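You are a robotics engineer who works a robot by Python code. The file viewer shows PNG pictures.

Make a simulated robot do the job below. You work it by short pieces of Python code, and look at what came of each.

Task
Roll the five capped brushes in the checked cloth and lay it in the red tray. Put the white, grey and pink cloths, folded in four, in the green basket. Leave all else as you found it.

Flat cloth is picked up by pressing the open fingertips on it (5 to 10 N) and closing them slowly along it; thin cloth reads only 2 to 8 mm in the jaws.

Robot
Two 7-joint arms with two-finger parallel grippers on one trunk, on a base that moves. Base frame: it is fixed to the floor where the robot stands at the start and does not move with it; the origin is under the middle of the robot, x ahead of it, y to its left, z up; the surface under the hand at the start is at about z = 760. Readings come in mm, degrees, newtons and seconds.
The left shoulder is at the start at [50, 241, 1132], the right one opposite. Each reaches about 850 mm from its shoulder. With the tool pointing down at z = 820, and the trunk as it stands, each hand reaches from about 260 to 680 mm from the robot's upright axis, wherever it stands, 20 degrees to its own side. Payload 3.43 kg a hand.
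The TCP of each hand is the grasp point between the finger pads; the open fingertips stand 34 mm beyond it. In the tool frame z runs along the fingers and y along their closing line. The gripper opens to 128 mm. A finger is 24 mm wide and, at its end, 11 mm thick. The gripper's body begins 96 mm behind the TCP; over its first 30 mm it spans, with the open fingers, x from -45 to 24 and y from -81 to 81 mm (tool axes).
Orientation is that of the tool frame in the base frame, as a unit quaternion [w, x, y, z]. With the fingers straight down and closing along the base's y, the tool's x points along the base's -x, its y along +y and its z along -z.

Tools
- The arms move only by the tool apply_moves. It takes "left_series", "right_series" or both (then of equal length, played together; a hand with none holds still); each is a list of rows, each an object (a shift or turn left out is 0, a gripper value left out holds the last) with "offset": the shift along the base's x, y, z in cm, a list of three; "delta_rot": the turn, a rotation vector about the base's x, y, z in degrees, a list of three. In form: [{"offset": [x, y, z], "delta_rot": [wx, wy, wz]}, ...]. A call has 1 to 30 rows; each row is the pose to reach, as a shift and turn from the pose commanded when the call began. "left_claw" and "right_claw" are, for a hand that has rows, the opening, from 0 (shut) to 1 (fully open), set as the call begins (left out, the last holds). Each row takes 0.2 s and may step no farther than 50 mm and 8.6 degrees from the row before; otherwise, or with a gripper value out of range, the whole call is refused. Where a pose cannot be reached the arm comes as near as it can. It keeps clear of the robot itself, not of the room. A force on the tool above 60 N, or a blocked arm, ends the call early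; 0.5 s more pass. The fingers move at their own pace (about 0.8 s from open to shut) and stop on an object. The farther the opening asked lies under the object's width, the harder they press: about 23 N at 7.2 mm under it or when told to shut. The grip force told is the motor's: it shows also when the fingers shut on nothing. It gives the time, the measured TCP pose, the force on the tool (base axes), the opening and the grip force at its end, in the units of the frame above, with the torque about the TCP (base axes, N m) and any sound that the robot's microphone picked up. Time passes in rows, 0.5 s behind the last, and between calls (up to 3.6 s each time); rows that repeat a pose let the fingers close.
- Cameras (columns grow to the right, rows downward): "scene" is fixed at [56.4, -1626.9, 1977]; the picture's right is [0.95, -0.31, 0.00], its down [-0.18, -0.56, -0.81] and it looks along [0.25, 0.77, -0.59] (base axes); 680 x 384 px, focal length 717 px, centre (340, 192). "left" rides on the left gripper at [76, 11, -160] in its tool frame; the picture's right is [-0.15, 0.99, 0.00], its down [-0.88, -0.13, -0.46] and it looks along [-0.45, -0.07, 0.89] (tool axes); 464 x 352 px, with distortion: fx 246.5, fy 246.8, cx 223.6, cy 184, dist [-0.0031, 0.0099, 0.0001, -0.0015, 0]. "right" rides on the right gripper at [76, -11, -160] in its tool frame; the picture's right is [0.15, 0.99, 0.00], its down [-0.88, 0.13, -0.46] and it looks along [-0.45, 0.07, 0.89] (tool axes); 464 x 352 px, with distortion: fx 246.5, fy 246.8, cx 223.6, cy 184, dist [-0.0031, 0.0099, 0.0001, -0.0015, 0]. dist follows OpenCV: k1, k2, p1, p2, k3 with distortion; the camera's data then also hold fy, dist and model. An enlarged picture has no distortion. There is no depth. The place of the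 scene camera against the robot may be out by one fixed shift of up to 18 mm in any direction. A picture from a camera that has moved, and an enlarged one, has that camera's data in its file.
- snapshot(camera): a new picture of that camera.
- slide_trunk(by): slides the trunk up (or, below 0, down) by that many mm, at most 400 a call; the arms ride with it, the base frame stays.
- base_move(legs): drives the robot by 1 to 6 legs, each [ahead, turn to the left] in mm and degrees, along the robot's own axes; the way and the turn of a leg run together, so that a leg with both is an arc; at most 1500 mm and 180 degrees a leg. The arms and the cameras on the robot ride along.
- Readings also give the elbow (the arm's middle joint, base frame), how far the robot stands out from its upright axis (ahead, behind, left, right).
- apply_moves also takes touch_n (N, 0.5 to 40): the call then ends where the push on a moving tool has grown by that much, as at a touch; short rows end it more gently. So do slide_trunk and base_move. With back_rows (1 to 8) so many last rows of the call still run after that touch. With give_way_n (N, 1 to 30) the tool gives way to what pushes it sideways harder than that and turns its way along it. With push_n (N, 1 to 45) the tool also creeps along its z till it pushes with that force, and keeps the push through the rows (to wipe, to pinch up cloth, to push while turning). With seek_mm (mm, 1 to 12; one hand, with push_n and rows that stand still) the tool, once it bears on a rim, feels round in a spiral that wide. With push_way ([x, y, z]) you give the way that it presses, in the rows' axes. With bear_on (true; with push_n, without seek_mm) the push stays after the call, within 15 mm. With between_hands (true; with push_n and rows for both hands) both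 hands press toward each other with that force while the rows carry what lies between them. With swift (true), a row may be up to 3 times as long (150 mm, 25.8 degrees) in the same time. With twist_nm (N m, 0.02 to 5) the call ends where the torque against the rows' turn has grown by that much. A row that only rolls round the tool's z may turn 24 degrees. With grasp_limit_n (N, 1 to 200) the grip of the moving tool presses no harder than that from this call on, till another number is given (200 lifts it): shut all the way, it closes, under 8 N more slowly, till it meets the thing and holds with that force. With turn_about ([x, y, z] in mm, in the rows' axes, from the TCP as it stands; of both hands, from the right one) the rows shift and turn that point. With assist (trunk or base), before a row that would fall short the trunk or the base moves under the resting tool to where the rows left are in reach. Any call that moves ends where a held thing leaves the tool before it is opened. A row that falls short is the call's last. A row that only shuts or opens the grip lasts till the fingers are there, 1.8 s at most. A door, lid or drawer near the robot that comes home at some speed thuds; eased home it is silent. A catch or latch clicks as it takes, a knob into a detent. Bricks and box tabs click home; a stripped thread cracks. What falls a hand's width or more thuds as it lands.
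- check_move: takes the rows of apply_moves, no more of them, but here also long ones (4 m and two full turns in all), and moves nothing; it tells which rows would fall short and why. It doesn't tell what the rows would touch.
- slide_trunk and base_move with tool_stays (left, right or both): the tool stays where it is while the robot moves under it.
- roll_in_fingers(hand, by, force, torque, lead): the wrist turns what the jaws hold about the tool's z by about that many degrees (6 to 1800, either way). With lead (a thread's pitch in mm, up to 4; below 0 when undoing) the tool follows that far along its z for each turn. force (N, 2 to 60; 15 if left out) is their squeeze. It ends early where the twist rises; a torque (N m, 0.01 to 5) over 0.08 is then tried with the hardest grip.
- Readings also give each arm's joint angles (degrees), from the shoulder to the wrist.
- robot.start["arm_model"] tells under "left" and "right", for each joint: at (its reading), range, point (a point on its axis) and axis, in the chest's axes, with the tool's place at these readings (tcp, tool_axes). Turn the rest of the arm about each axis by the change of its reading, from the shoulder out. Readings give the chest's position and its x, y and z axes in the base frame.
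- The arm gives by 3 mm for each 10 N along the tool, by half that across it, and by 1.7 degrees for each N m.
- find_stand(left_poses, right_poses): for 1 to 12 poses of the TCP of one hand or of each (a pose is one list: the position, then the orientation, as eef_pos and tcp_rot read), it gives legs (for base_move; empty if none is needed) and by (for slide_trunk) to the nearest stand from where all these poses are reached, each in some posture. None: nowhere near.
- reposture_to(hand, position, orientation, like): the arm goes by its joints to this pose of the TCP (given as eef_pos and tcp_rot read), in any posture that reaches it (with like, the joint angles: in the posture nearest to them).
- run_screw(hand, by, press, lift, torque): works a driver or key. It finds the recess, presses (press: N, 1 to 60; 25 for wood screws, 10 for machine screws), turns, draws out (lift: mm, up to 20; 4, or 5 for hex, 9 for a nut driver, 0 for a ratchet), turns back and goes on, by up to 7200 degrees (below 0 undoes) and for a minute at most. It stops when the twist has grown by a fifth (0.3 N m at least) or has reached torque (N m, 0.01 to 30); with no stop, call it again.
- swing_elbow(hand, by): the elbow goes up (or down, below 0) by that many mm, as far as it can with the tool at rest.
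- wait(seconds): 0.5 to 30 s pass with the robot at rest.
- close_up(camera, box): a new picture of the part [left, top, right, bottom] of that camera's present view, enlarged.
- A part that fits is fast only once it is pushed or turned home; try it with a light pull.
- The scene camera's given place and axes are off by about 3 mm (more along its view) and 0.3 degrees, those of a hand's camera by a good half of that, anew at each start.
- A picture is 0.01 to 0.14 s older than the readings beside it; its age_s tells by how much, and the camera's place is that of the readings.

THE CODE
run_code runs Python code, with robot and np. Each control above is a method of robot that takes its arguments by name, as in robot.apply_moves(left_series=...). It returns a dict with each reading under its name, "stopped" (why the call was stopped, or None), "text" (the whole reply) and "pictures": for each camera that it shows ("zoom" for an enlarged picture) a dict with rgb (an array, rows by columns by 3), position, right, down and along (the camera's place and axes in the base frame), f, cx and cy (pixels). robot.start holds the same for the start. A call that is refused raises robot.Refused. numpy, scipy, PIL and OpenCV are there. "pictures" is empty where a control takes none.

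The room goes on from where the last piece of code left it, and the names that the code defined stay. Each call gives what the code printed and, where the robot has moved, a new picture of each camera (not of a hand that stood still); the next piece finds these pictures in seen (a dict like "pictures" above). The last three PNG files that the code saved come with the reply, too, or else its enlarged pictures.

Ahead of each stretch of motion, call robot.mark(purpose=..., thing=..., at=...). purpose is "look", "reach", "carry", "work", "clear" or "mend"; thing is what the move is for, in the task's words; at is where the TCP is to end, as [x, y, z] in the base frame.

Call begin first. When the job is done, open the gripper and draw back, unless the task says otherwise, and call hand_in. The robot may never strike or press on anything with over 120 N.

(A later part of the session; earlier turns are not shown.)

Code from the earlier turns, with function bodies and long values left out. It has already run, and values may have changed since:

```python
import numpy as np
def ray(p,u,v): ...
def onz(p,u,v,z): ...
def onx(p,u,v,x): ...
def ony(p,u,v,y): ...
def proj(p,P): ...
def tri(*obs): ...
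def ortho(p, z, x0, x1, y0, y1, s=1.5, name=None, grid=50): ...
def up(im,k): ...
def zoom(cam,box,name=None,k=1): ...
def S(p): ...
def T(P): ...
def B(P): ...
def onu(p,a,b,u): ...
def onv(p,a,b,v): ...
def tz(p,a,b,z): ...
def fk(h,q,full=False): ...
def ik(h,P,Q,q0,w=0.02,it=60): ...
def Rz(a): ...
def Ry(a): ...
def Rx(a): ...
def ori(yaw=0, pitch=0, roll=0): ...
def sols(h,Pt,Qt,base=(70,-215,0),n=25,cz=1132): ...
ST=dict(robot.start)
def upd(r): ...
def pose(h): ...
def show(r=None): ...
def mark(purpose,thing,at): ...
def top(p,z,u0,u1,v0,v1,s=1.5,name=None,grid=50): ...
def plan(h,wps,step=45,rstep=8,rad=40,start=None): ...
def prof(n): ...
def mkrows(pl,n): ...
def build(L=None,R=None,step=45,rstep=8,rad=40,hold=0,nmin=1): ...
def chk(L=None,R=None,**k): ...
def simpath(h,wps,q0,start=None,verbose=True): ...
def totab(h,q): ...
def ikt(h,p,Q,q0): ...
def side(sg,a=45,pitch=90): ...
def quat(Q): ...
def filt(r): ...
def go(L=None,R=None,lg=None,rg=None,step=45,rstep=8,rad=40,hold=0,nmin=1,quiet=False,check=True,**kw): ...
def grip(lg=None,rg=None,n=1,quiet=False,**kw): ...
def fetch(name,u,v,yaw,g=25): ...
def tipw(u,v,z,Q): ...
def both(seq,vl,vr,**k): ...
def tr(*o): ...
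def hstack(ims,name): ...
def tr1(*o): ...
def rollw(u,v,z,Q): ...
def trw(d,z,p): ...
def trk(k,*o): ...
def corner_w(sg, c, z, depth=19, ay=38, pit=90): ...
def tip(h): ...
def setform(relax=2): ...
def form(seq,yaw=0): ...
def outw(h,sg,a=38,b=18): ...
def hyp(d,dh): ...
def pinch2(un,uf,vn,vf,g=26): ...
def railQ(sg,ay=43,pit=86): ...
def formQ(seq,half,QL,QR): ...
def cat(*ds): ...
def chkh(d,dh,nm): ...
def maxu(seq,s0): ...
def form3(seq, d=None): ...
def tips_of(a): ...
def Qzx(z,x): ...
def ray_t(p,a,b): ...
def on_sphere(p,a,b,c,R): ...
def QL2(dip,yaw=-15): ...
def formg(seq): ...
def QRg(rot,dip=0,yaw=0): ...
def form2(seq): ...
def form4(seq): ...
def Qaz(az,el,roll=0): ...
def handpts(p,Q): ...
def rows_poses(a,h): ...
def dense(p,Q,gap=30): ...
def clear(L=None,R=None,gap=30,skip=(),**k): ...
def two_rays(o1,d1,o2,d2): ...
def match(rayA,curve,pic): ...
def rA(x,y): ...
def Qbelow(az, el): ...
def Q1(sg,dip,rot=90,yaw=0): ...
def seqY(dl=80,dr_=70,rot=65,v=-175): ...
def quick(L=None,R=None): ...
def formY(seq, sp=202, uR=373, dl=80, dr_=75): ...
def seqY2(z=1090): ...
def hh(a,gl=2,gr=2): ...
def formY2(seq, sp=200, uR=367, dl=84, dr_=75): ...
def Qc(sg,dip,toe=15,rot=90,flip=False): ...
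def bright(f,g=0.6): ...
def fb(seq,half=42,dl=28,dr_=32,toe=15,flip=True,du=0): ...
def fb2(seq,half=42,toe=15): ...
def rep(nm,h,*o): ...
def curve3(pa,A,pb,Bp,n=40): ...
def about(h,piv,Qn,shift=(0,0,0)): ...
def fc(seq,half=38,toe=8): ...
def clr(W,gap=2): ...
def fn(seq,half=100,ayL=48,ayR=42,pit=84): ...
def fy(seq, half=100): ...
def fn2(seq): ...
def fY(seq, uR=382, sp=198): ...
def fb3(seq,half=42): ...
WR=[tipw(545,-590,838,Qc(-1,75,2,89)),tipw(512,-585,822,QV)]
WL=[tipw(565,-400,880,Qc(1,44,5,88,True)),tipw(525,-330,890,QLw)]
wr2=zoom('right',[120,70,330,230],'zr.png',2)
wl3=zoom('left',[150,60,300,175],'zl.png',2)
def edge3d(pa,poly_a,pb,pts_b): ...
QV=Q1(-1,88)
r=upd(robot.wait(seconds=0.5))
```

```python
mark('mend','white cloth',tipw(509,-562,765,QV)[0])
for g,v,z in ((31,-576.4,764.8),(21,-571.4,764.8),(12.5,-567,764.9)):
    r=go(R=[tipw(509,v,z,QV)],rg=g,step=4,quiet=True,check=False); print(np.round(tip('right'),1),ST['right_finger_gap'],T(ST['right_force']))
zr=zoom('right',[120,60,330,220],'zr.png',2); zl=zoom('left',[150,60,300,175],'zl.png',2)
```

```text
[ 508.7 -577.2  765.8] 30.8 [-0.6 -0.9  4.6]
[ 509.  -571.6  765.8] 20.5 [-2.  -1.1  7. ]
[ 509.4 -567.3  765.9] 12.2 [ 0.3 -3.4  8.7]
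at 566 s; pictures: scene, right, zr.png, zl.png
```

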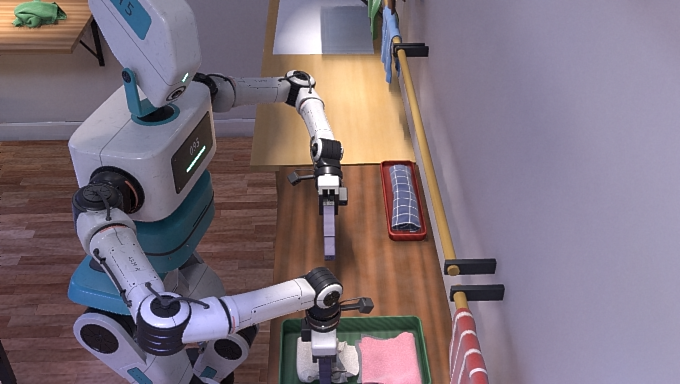

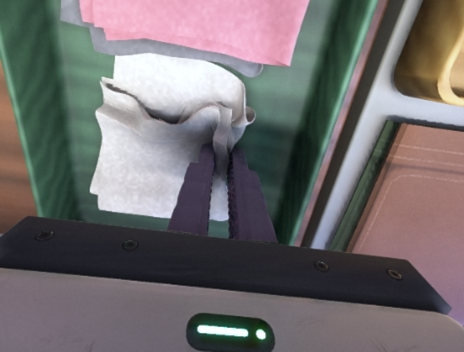

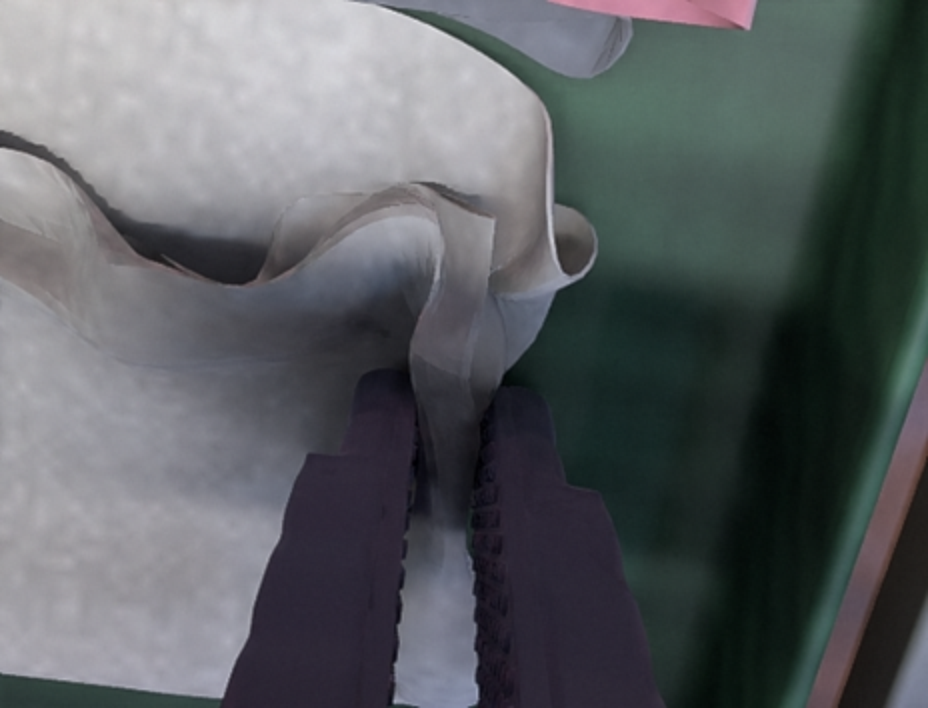

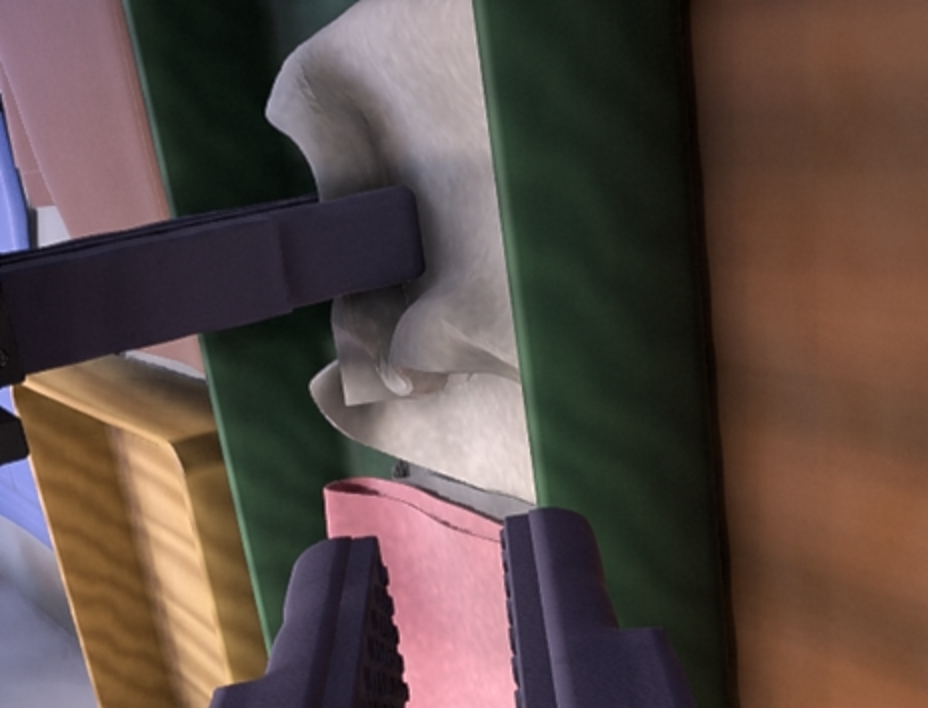

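```python
r=go(R=[tipw(509,-564,765.3,QV)],rg=0,step=4,hold=3,check=False)
print(ST['right_finger_gap'])
mark('mend','white cloth',tipw(509,-500,905,QV)[0])
r=go(R=[tipw(509,-562,790,QV),tipw(509,-550,825,QV)],step=16,rad=15)
zr=zoom('right',[90,50,330,230],'zr.png',2); zl=zoom('left',[130,40,300,175],'zl.png',2); zs=zoom('scene',[270,300,440,384],'zs.png',2)
```

```text
t 567.8 stopped: None
left [ 524.7 -300.6  907.1] z [-0.0, -0.86, -0.5] x [-1.0, 0.0, -0.0] gap 15.2 grip 0.0 F [ 0.2 -0.6  0.3] q [66, 52, -80, 117, -88, 30, -113]
right [ 509.2 -564.4  799.9] z [0.0, 0.04, -1.0] x [1.0, 0.0, 0.0] gap 3.4 grip 23.3 F [ 1.1 -2.1  8. ] q [81, 45, -93, 90, -94, 80, 30]
3.4
t 569.2 stopped: None
left [ 524.9 -300.8  907. ] z [-0.0, -0.86, -0.51] x [-1.0, 0.0, -0.0] gap 15.2 grip 0.1 F [-0.  -0.7  0.3] q [66, 52, -80, 117, -88, 30, -113]
right [ 508.3 -550.7  855.7] z [-0.0, 0.03, -1.0] x [1.0, -0.01, -0.0] gap 3.0 grip 23.2 F [-0.6 -0.7  0.7] q [86, 45, -90, 94, -92, 86, 34]
at 569 s; pictures: scene, right, zr.png, zl.png, zs.png
```

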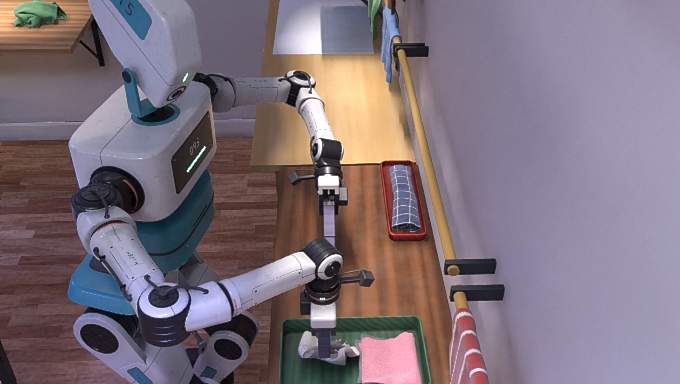

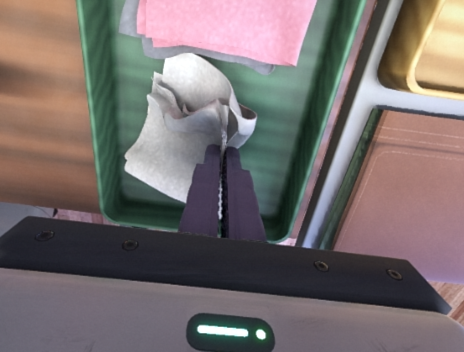

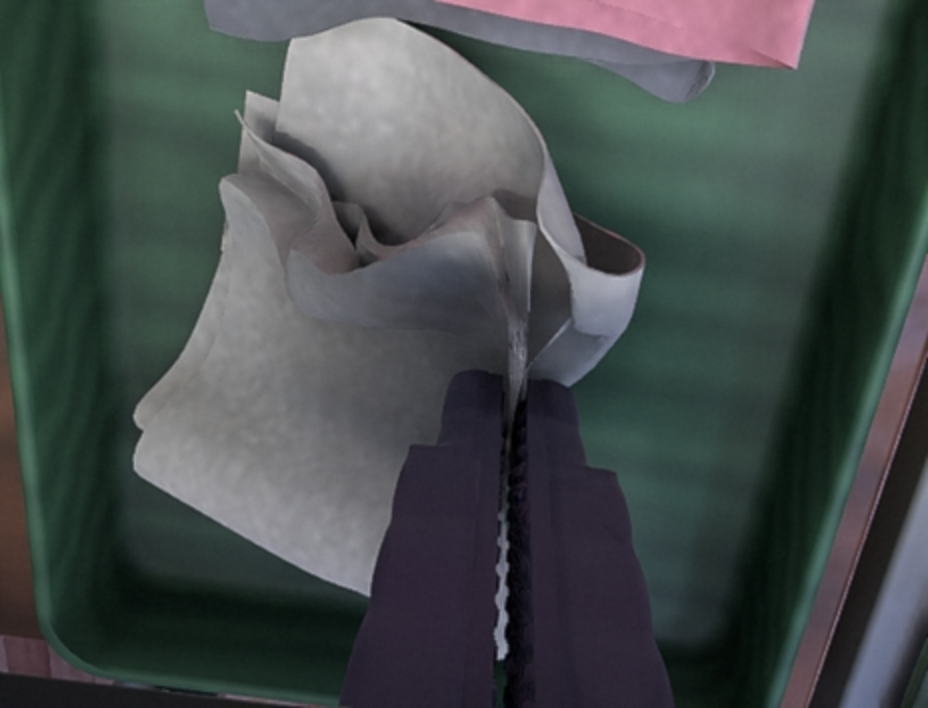

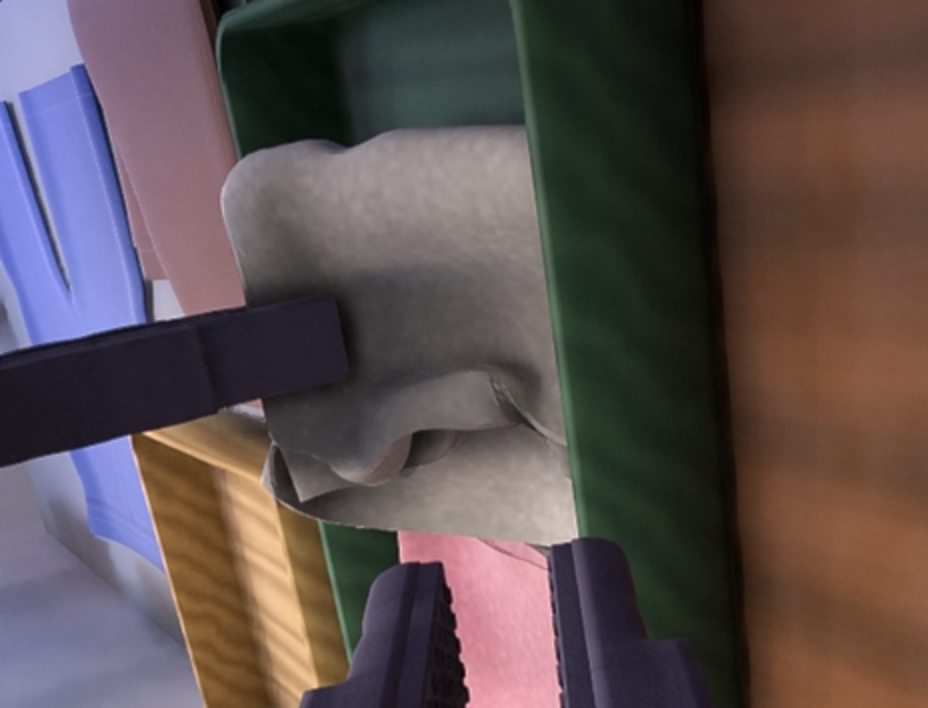

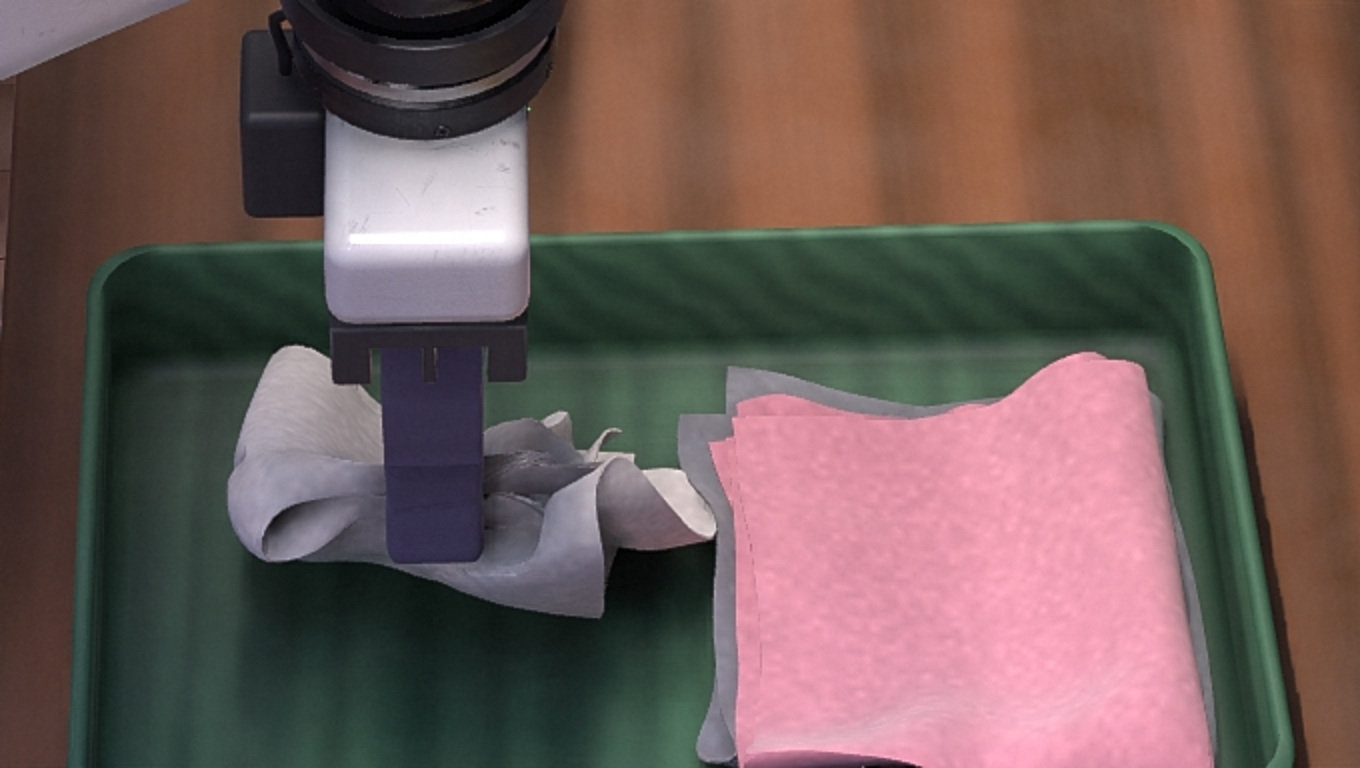

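```python
WR=[tipw(507,-525,860,QV),tipw(503,-490,895,QV)]
print(hh(build([pose('left')],WR,step=22),15,3))
r=go(R=WR,step=22,rad=15)
zr=zoom('right',[110,50,330,220],'zr.png',2); zl=zoom('left',[80,20,280,175],'zl.png',2); zs=zoom('scene',[275,285,385,365],'zs.png',2)
```

```text
[140, 138, 138, 139, 141, 136]
t 570.8 stopped: None
left [ 524.9 -300.8  906.9] z [-0.0, -0.86, -0.51] x [-1.0, 0.0, -0.0] gap 15.2 grip 0.1 F [ 0.2 -0.9  0.2] q [66, 52, -80, 117, -88, 30, -113]
right [ 502.6 -491.2  928.8] z [0.0, 0.04, -1.0] x [1.0, 0.0, 0.0] gap 3.0 grip 22.7 F [-0.6  0.3  0.5] q [93, 40, -86, 98, -86, 94, 43]
at 572 s; pictures: scene, right, zr.png, zl.png, zs.png
```

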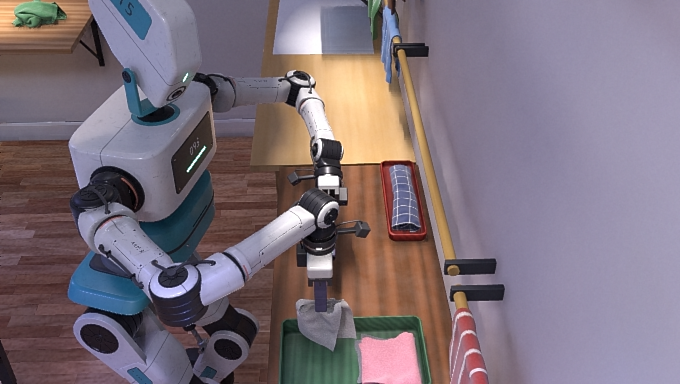

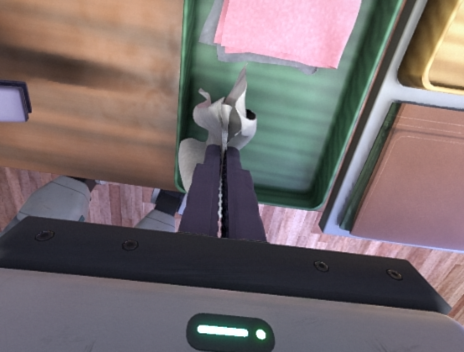

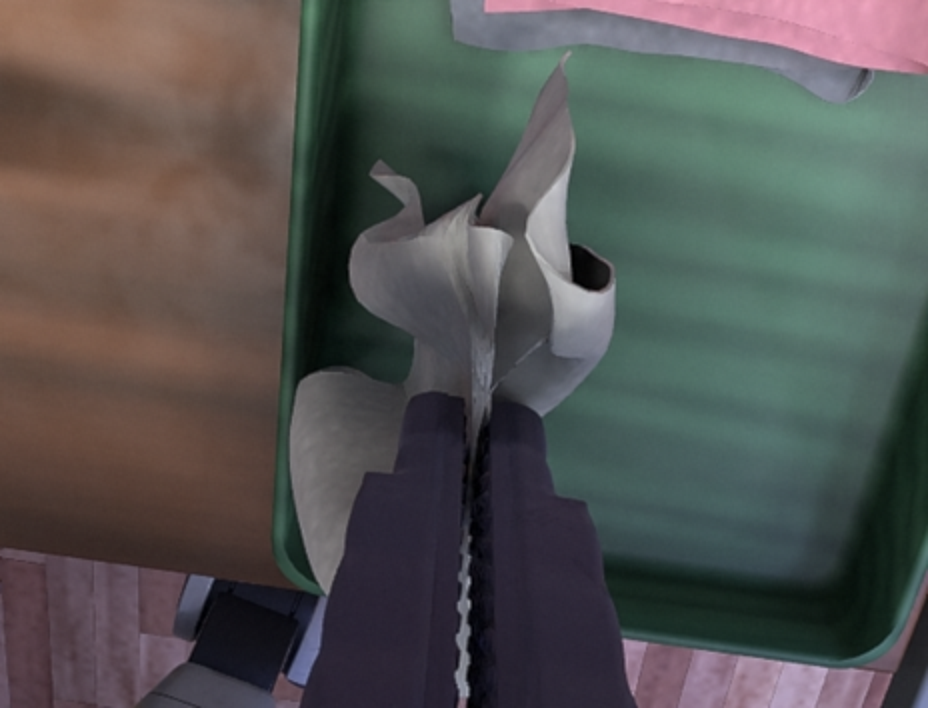

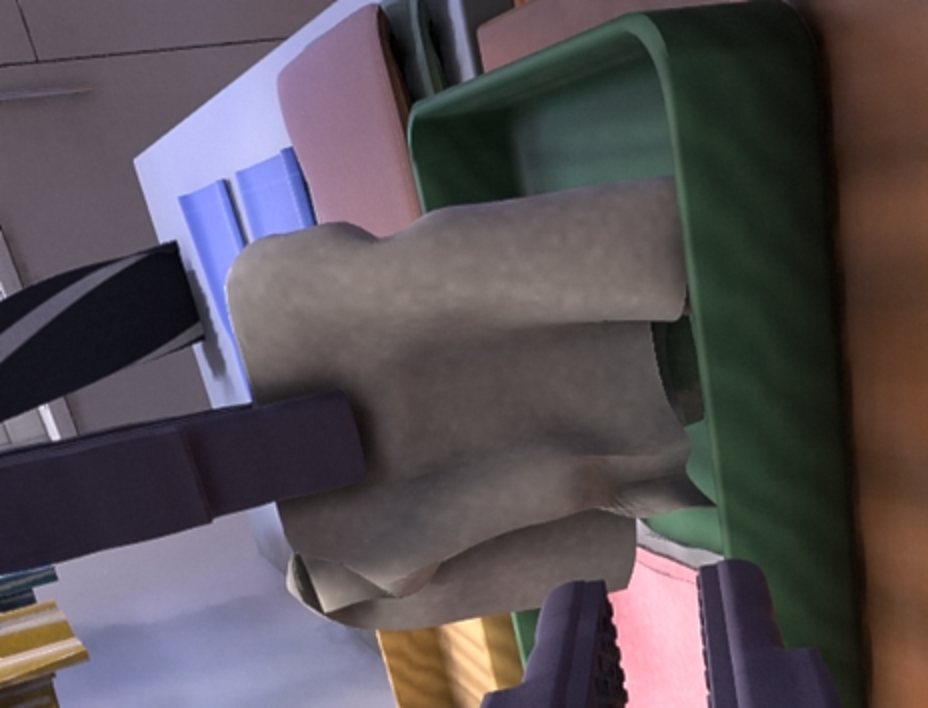

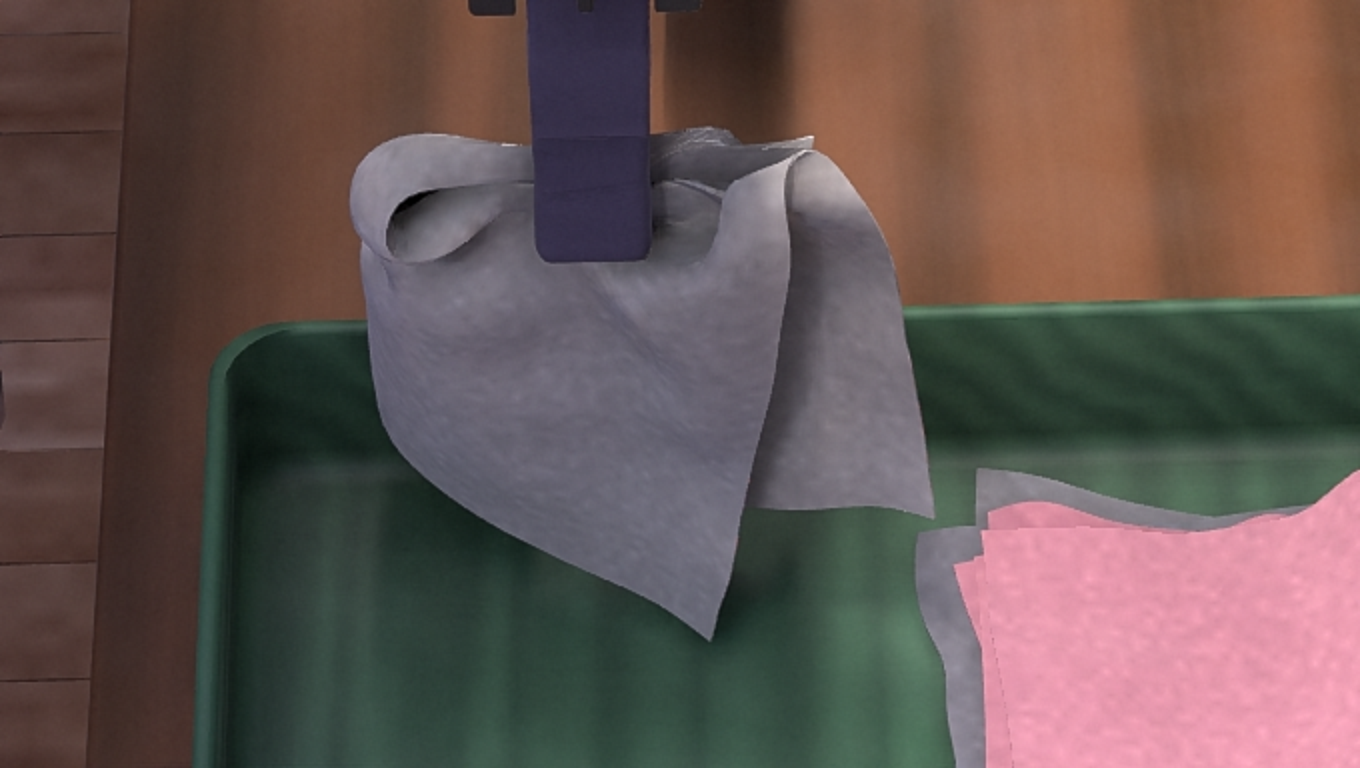

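```python
zr2=zoom('right',[180,60,270,135],'zr.png',2); zl2=zoom('left',[130,95,250,165],'zl.png',2)
for f in('zl.png','zr.png'): bright(f,0.7)
print('D',tr((zr,567,55),(S(zs),934,517)),'B',[np.round(onv(S(zs),710/2,640/2,v)) for v in(-480,-490,-500,-510)])
print('A',tr((zr,378,163),(zl,715,503)))
```

```text
D (array([ 576.7, -496.5,  802.2]), [0.0, 0.0]) B [array([ 526., -480.,  744.]), array([ 526., -490.,  756.]), array([ 526., -500.,  767.]), array([ 526., -510.,  778.])]
A (array([ 542.9, -452.3,  800.5]), [1.1, 1.1])
at 572 s; pictures: zl.png, zr.png
```

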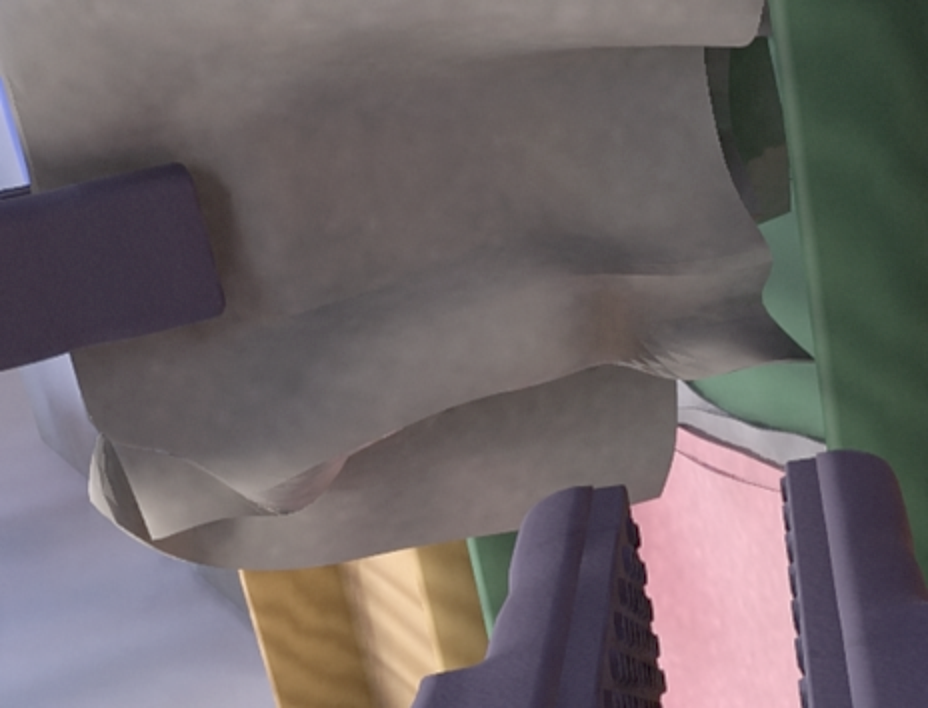

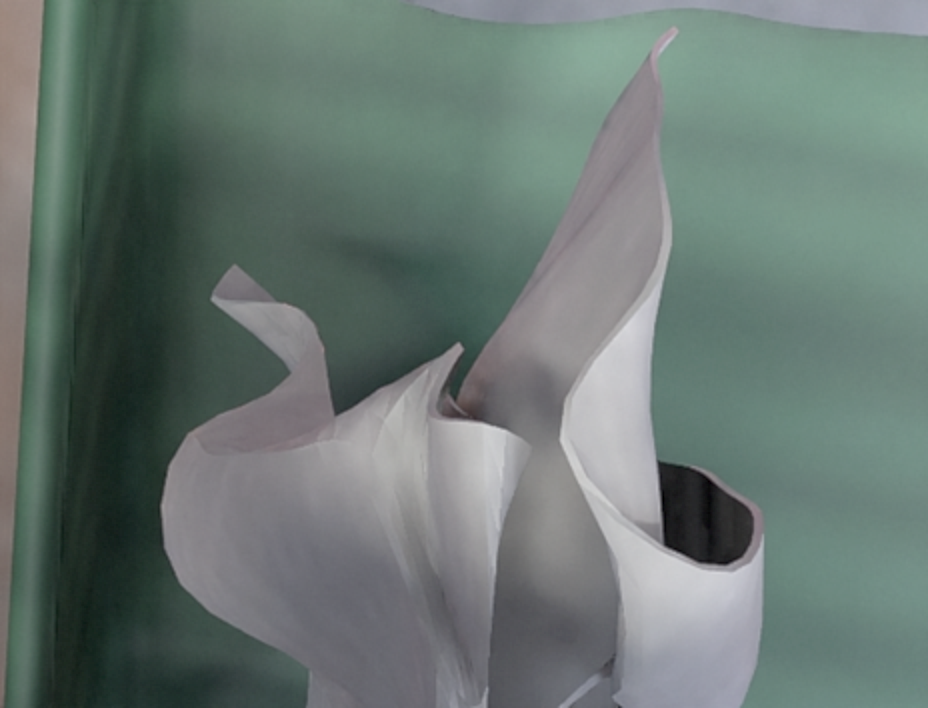

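```python
QR90=Rz(80)@QV
QLh=Qzx((0.45,-0.87,-0.17),(0,0,1))
WR=[tipw(508,-485,935,Rz(10)@QV),tipw(530,-455,965,QR90)]
WL=[tipw(500,-305,892,Qzx((0.15,-0.9,-0.42),(-0.8,0,0.6))),tipw(460,-320,880,QLh)]
clear(WL,WR,30,skip=('pink',),step=30); print(quick(WL,WR)); print(hh(build(WL,WR,step=30),40,3))
print(quick([tipw(500,-430,865,QLh)],[WR[-1]]))
```

```text
left {}
right {}
every row is in reach
[131, 131, 131, 133, 135, 136, 137, 138, 140, 142, 144, 147, 150, 154, 155]
every row is in reach
at 572 s; pictures: scene
```

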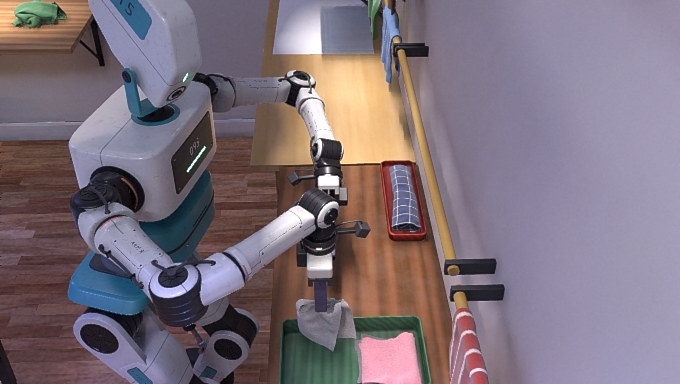

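```python
mark('mend','white cloth',WR[-1][0])
r=go(L=WL,R=WR,lg=36,step=30)
pl=robot.snapshot(camera='left')['pictures']['left']; pr=robot.snapshot(camera='right')['pictures']['right']
zr=zoom('right',[150,50,300,190],'zr.png',2); zl=zoom('left',[140,0,330,160],'zl.png',2); zs=zoom('scene',[275,245,385,335],'zs.png',2)
for f in('zl.png','zr.png'): bright(f,0.75)
```

```text
t 575.1 stopped: None
left [ 445.4 -290.1  885.9] z [0.46, -0.87, -0.17] x [0.08, -0.15, 0.99] gap 36.1 grip 0.1 F [ 2.  -1.8  1. ] q [-19, 22, -28, 138, -151, 31, -18]
right [ 531.4 -455.4  998.2] z [-0.03, -0.0, -1.0] x [0.18, 0.98, -0.01] gap 3.0 grip 23.3 F [-1.7  0.5 -0.2] q [100, 28, -85, 86, -80, 102, -36]
at 575 s; pictures: scene, right, left, zs.png, zl.png, zr.png
```

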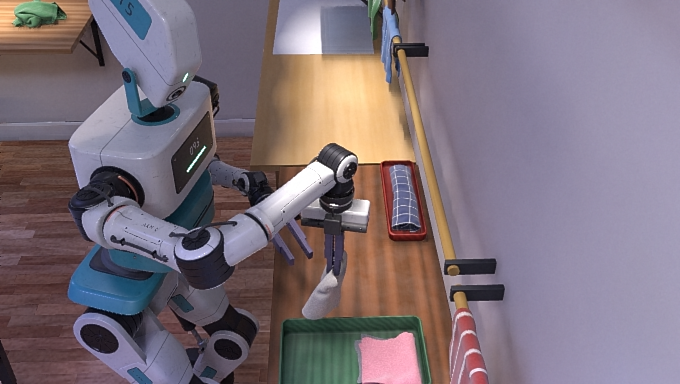

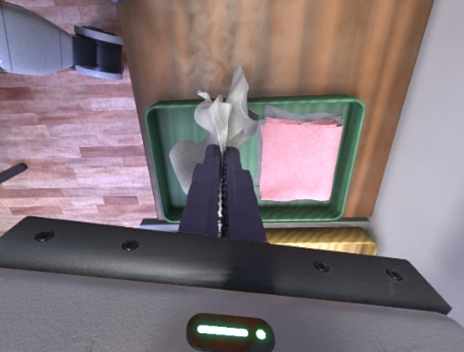

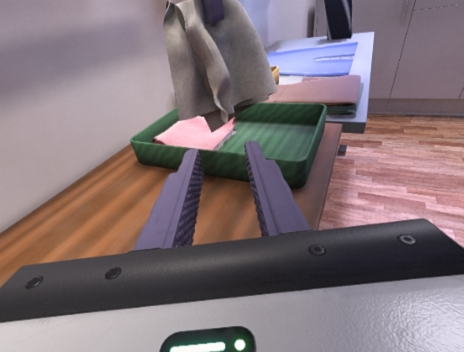

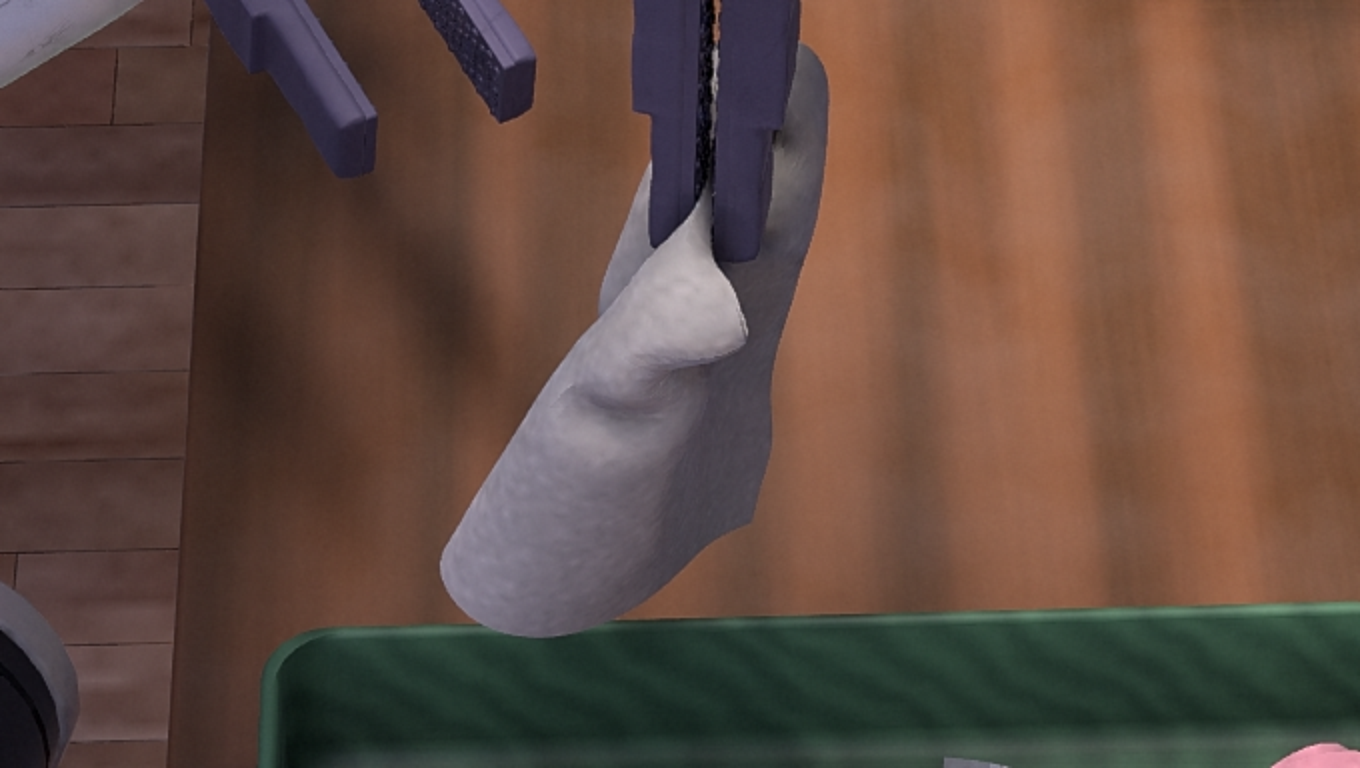

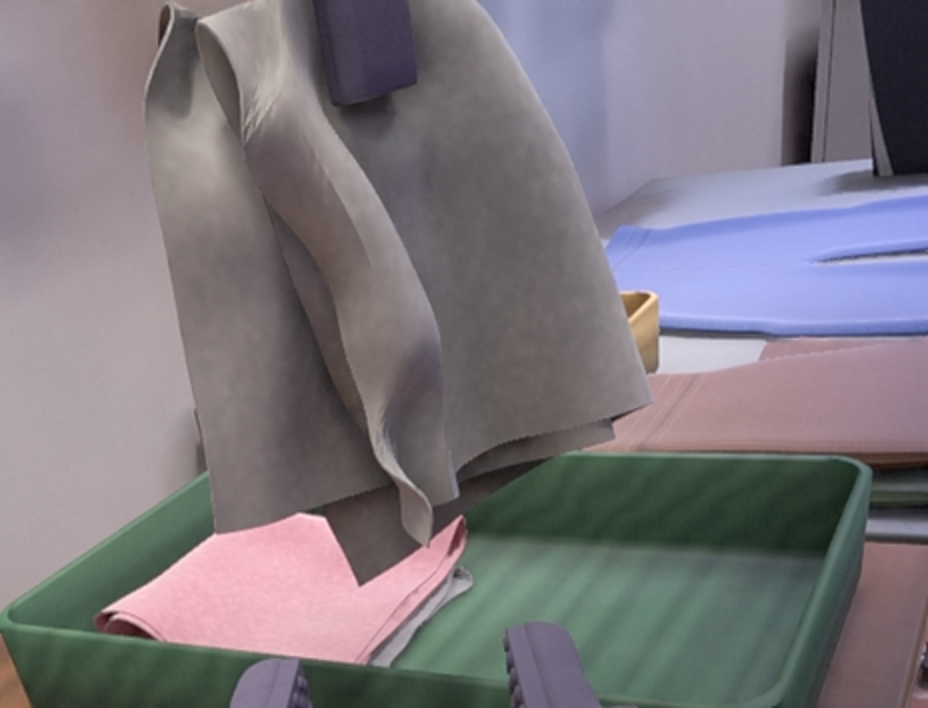

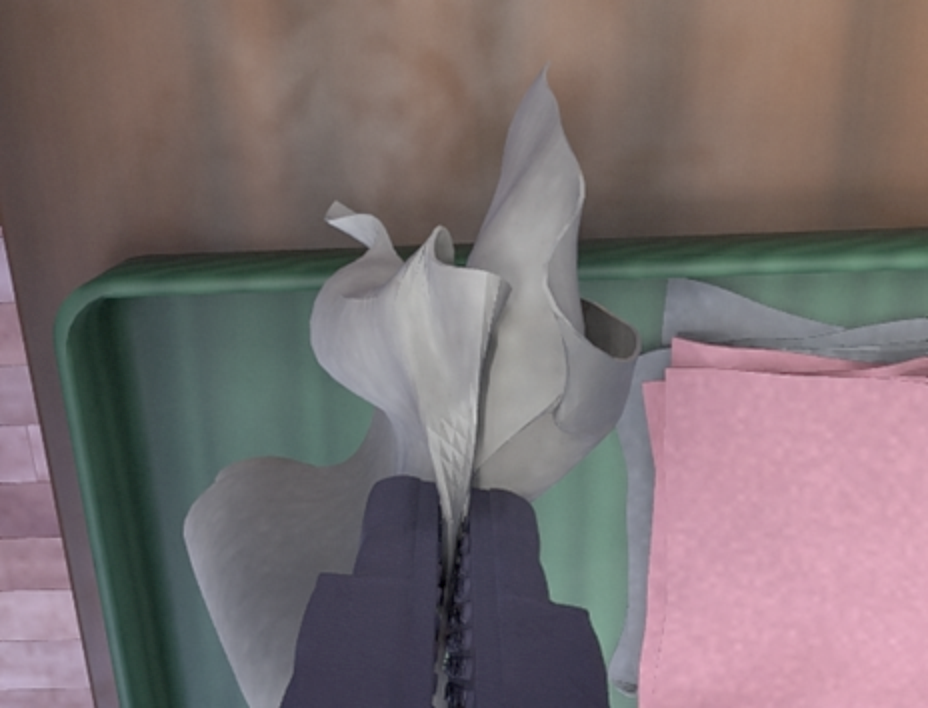

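```python
for nm,o in dict(A=((zl,429,545),(zr,336,202)),Ak=((zl,428,503),(zr,326,218)),e1=((zl,400,483),(zr,375,218)),e2=((zl,372,440),(zr,395,250)),D=((zl,216,534),(zr,545,67)),bulge=((zl,441,370),(zr,312,320)),dc=((zl,243,140),(zr,440,227))).items():
    X,e=tr(*o); print(nm,np.round(X,1),e)
print('B',tr((zl,361,584),(S(zs),752,521)))
zl2=zoom('left',[190,50,260,140],'zl.png',2); bright('zl.png',0.6)
```

```text
A [ 502.1 -408.6  869.7] [0.3, 0.3]
Ak [ 501.3 -410.5  880.8] [0.0, 0.0]
e1 [ 510.8 -411.1  885.1] [1.6, 1.6]
e2 [ 517.1 -415.   895.6] [0.4, 0.4]
D [ 548.3 -382.4  882.5] [1.2, 1.2]
bulge [ 500.8 -426.   909.6] [0.3, 0.3]
dc [ 529.5 -402.   966.7] [0.0, 0.0]
B (array([ 540.8, -434.9,  842.3]), [1.4, 1.4])
at 575 s; pictures: zl.png
```

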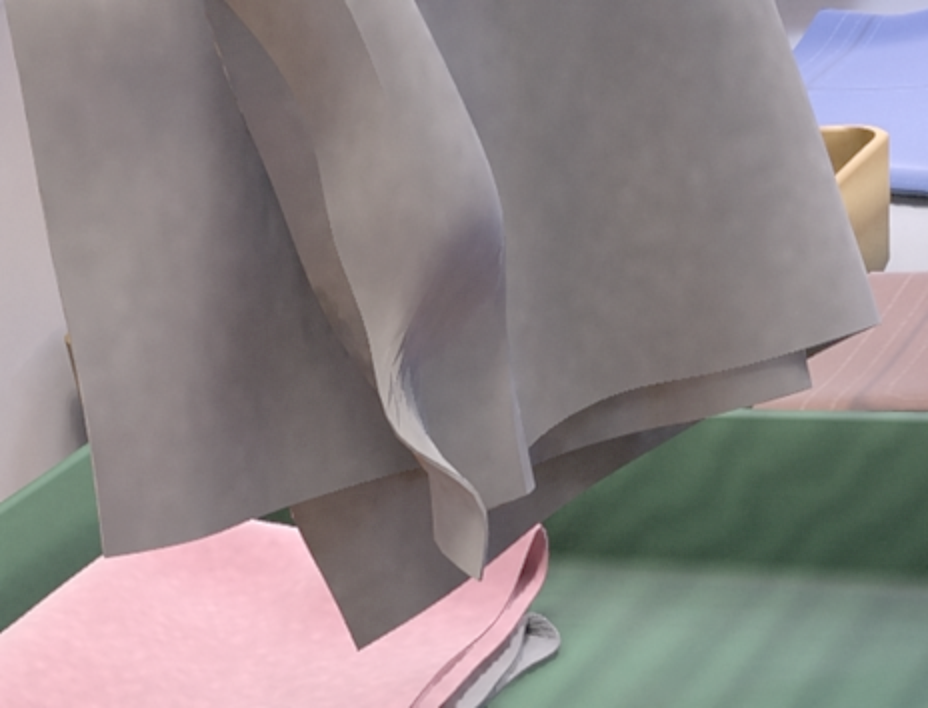

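```python
QLa=Qzx((0.33,-0.94,-0.08),(0,0,1)); fA=QLa[:,2]
tA=np.array([507,-418.5,879.])
WL=[tipw(*(tA-32*fA),QLa)]
clear(WL,None,24,skip=('pink',),step=25); print(quick(WL,None),hh(build([tipw(*tA,QLa)],[pose('right')],step=25),24,3))
mark('mend','white cloth',tipw(*tA,QLa)[0])
r=go(L=WL,lg=24,step=25)
zr=zoom('right',[150,50,300,190],'zr.png',2); zl=zoom('left',[150,50,300,190],'zl.png',2)
for f in('zl.png','zr.png'): bright(f,0.7)
```

```text
left {}
every row is in reach [143, 124, 107, 92, 83, 80]
t 576.9 stopped: None
left [ 485.  -356.4  884. ] z [0.33, -0.94, -0.08] x [0.03, -0.08, 1.0] gap 24.3 grip 0.2 F [ 0.9 -0.3  0.7] q [2, 24, -38, 121, -135, 24, -23]
right [ 531.3 -455.4  998.3] z [-0.03, -0.0, -1.0] x [0.17, 0.99, -0.01] gap 3.0 grip 23.6 F [-1.3  0.7  0. ] q [100, 28, -84, 86, -80, 102, -36]
at 577 s; pictures: scene, left, zl.png, zr.png
```

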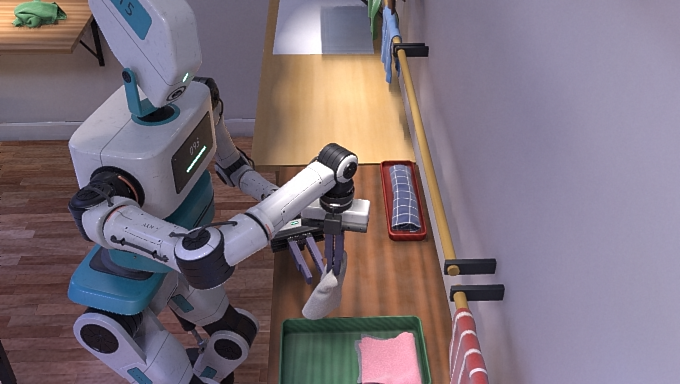

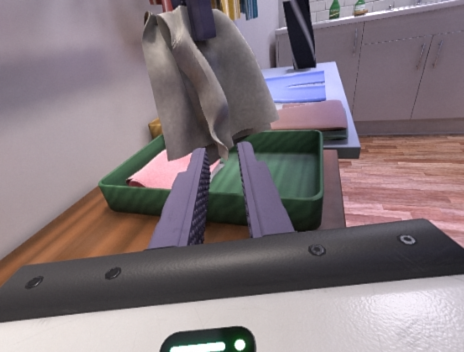

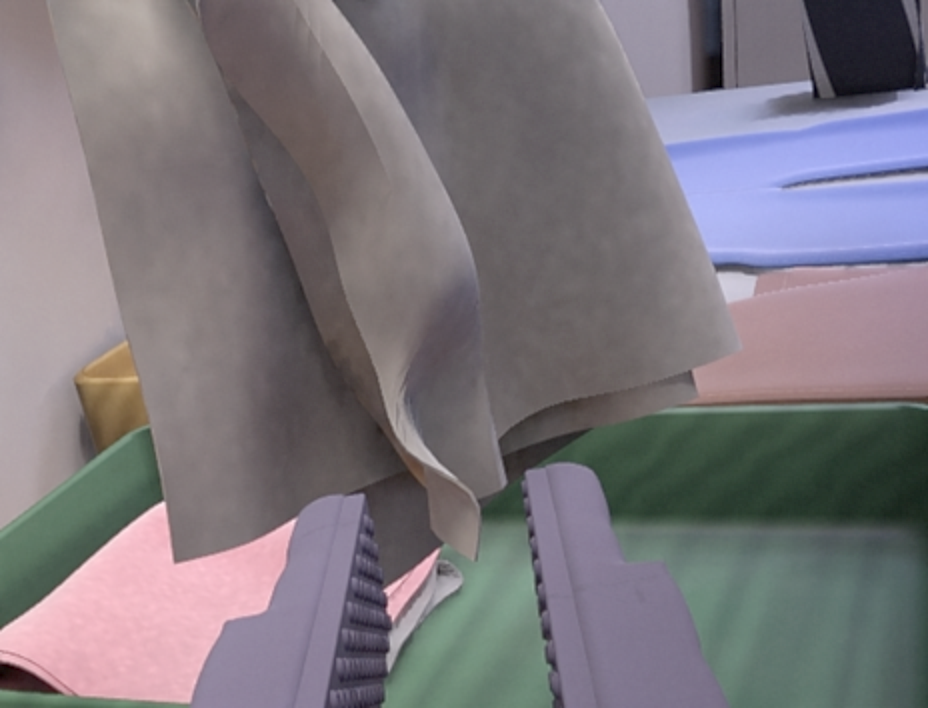

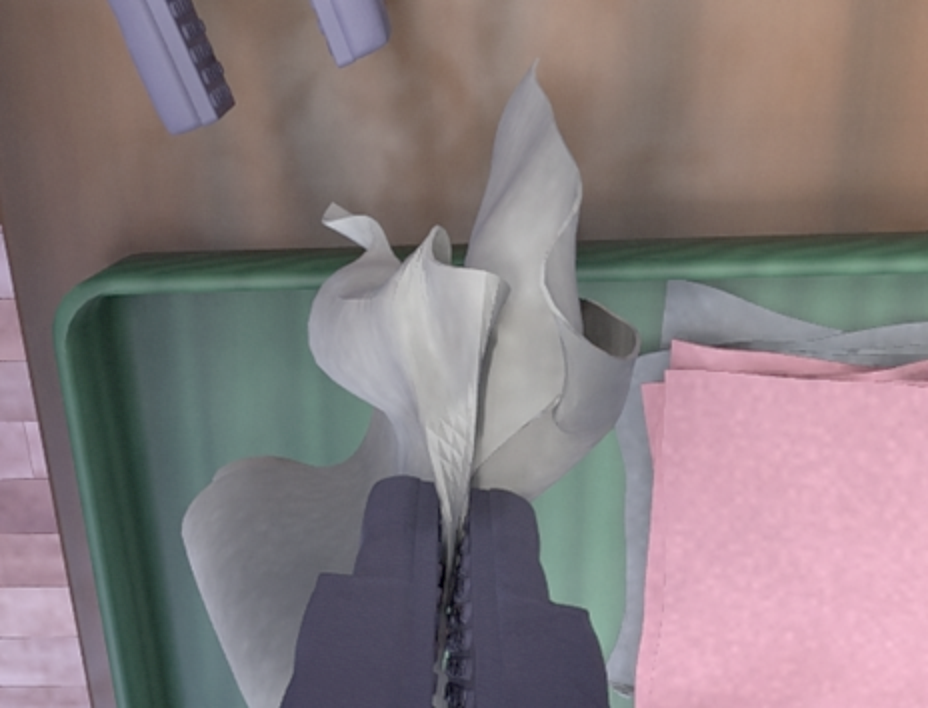

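```python
rep('A','left',(zl,475,560),(zr,333,203)); rep('Ak','left',(zl,477,503),(zr,323,220)); rep('valley','left',(zl,430,490),(zr,372,222))
r=go(L=[tipw(*(tA+np.array([0,-0.5,0])),QLa)],step=12)
zr=zoom('right',[150,50,300,190],'zr0.png',2)
r=grip(0,None,n=3)
zr=zoom('right',[150,50,300,190],'zr.png',2); zl=zoom('left',[150,50,300,190],'zl.png',2)
for f in('zl.png','zr.png','zr0.png'): bright(f,0.7)
```

```text
A [ 501.4 -408.7  869.3] [0.3, 0.3] tool left [-10.    1.6  55.8]
Ak [ 500.3 -411.   879.7] [0.3, 0.3] tool left [ 0.6  3.4 56.7]
valley [ 510.2 -411.7  881.7] [0.5, 0.5] tool left [ 2.9 -5.7 60.4]
t 578.2 stopped: None
left [ 495.  -387.4  881.7] z [0.33, -0.94, -0.08] x [0.03, -0.07, 1.0] gap 24.3 grip 0.0 F [ 1.8 -0.9  2. ] q [6, 18, -40, 116, -137, 24, -24]
right [ 531.2 -455.5  998.3] z [-0.03, -0.0, -1.0] x [0.17, 0.99, -0.01] gap 3.0 grip 23.6 F [-1.5  0.6  0. ] q [100, 28, -84, 86, -80, 102, -36]
t 579.4 stopped: None
left [ 495.4 -387.1  881.8] z [0.33, -0.94, -0.08] x [0.03, -0.07, 1.0] gap 1.9 grip 23.0 F [ 1.5 -1.   1.7] q [6, 18, -40, 116, -137, 24, -24]
right [ 531.3 -455.4  998.2] z [-0.03, -0.0, -1.0] x [0.17, 0.99, -0.01] gap 3.0 grip 22.7 F [-1.3  0.7 -0.1] q [100, 28, -84, 86, -80, 102, -36]
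at 579 s; pictures: scene, left, zl.png, zr.png, zr0.png
```

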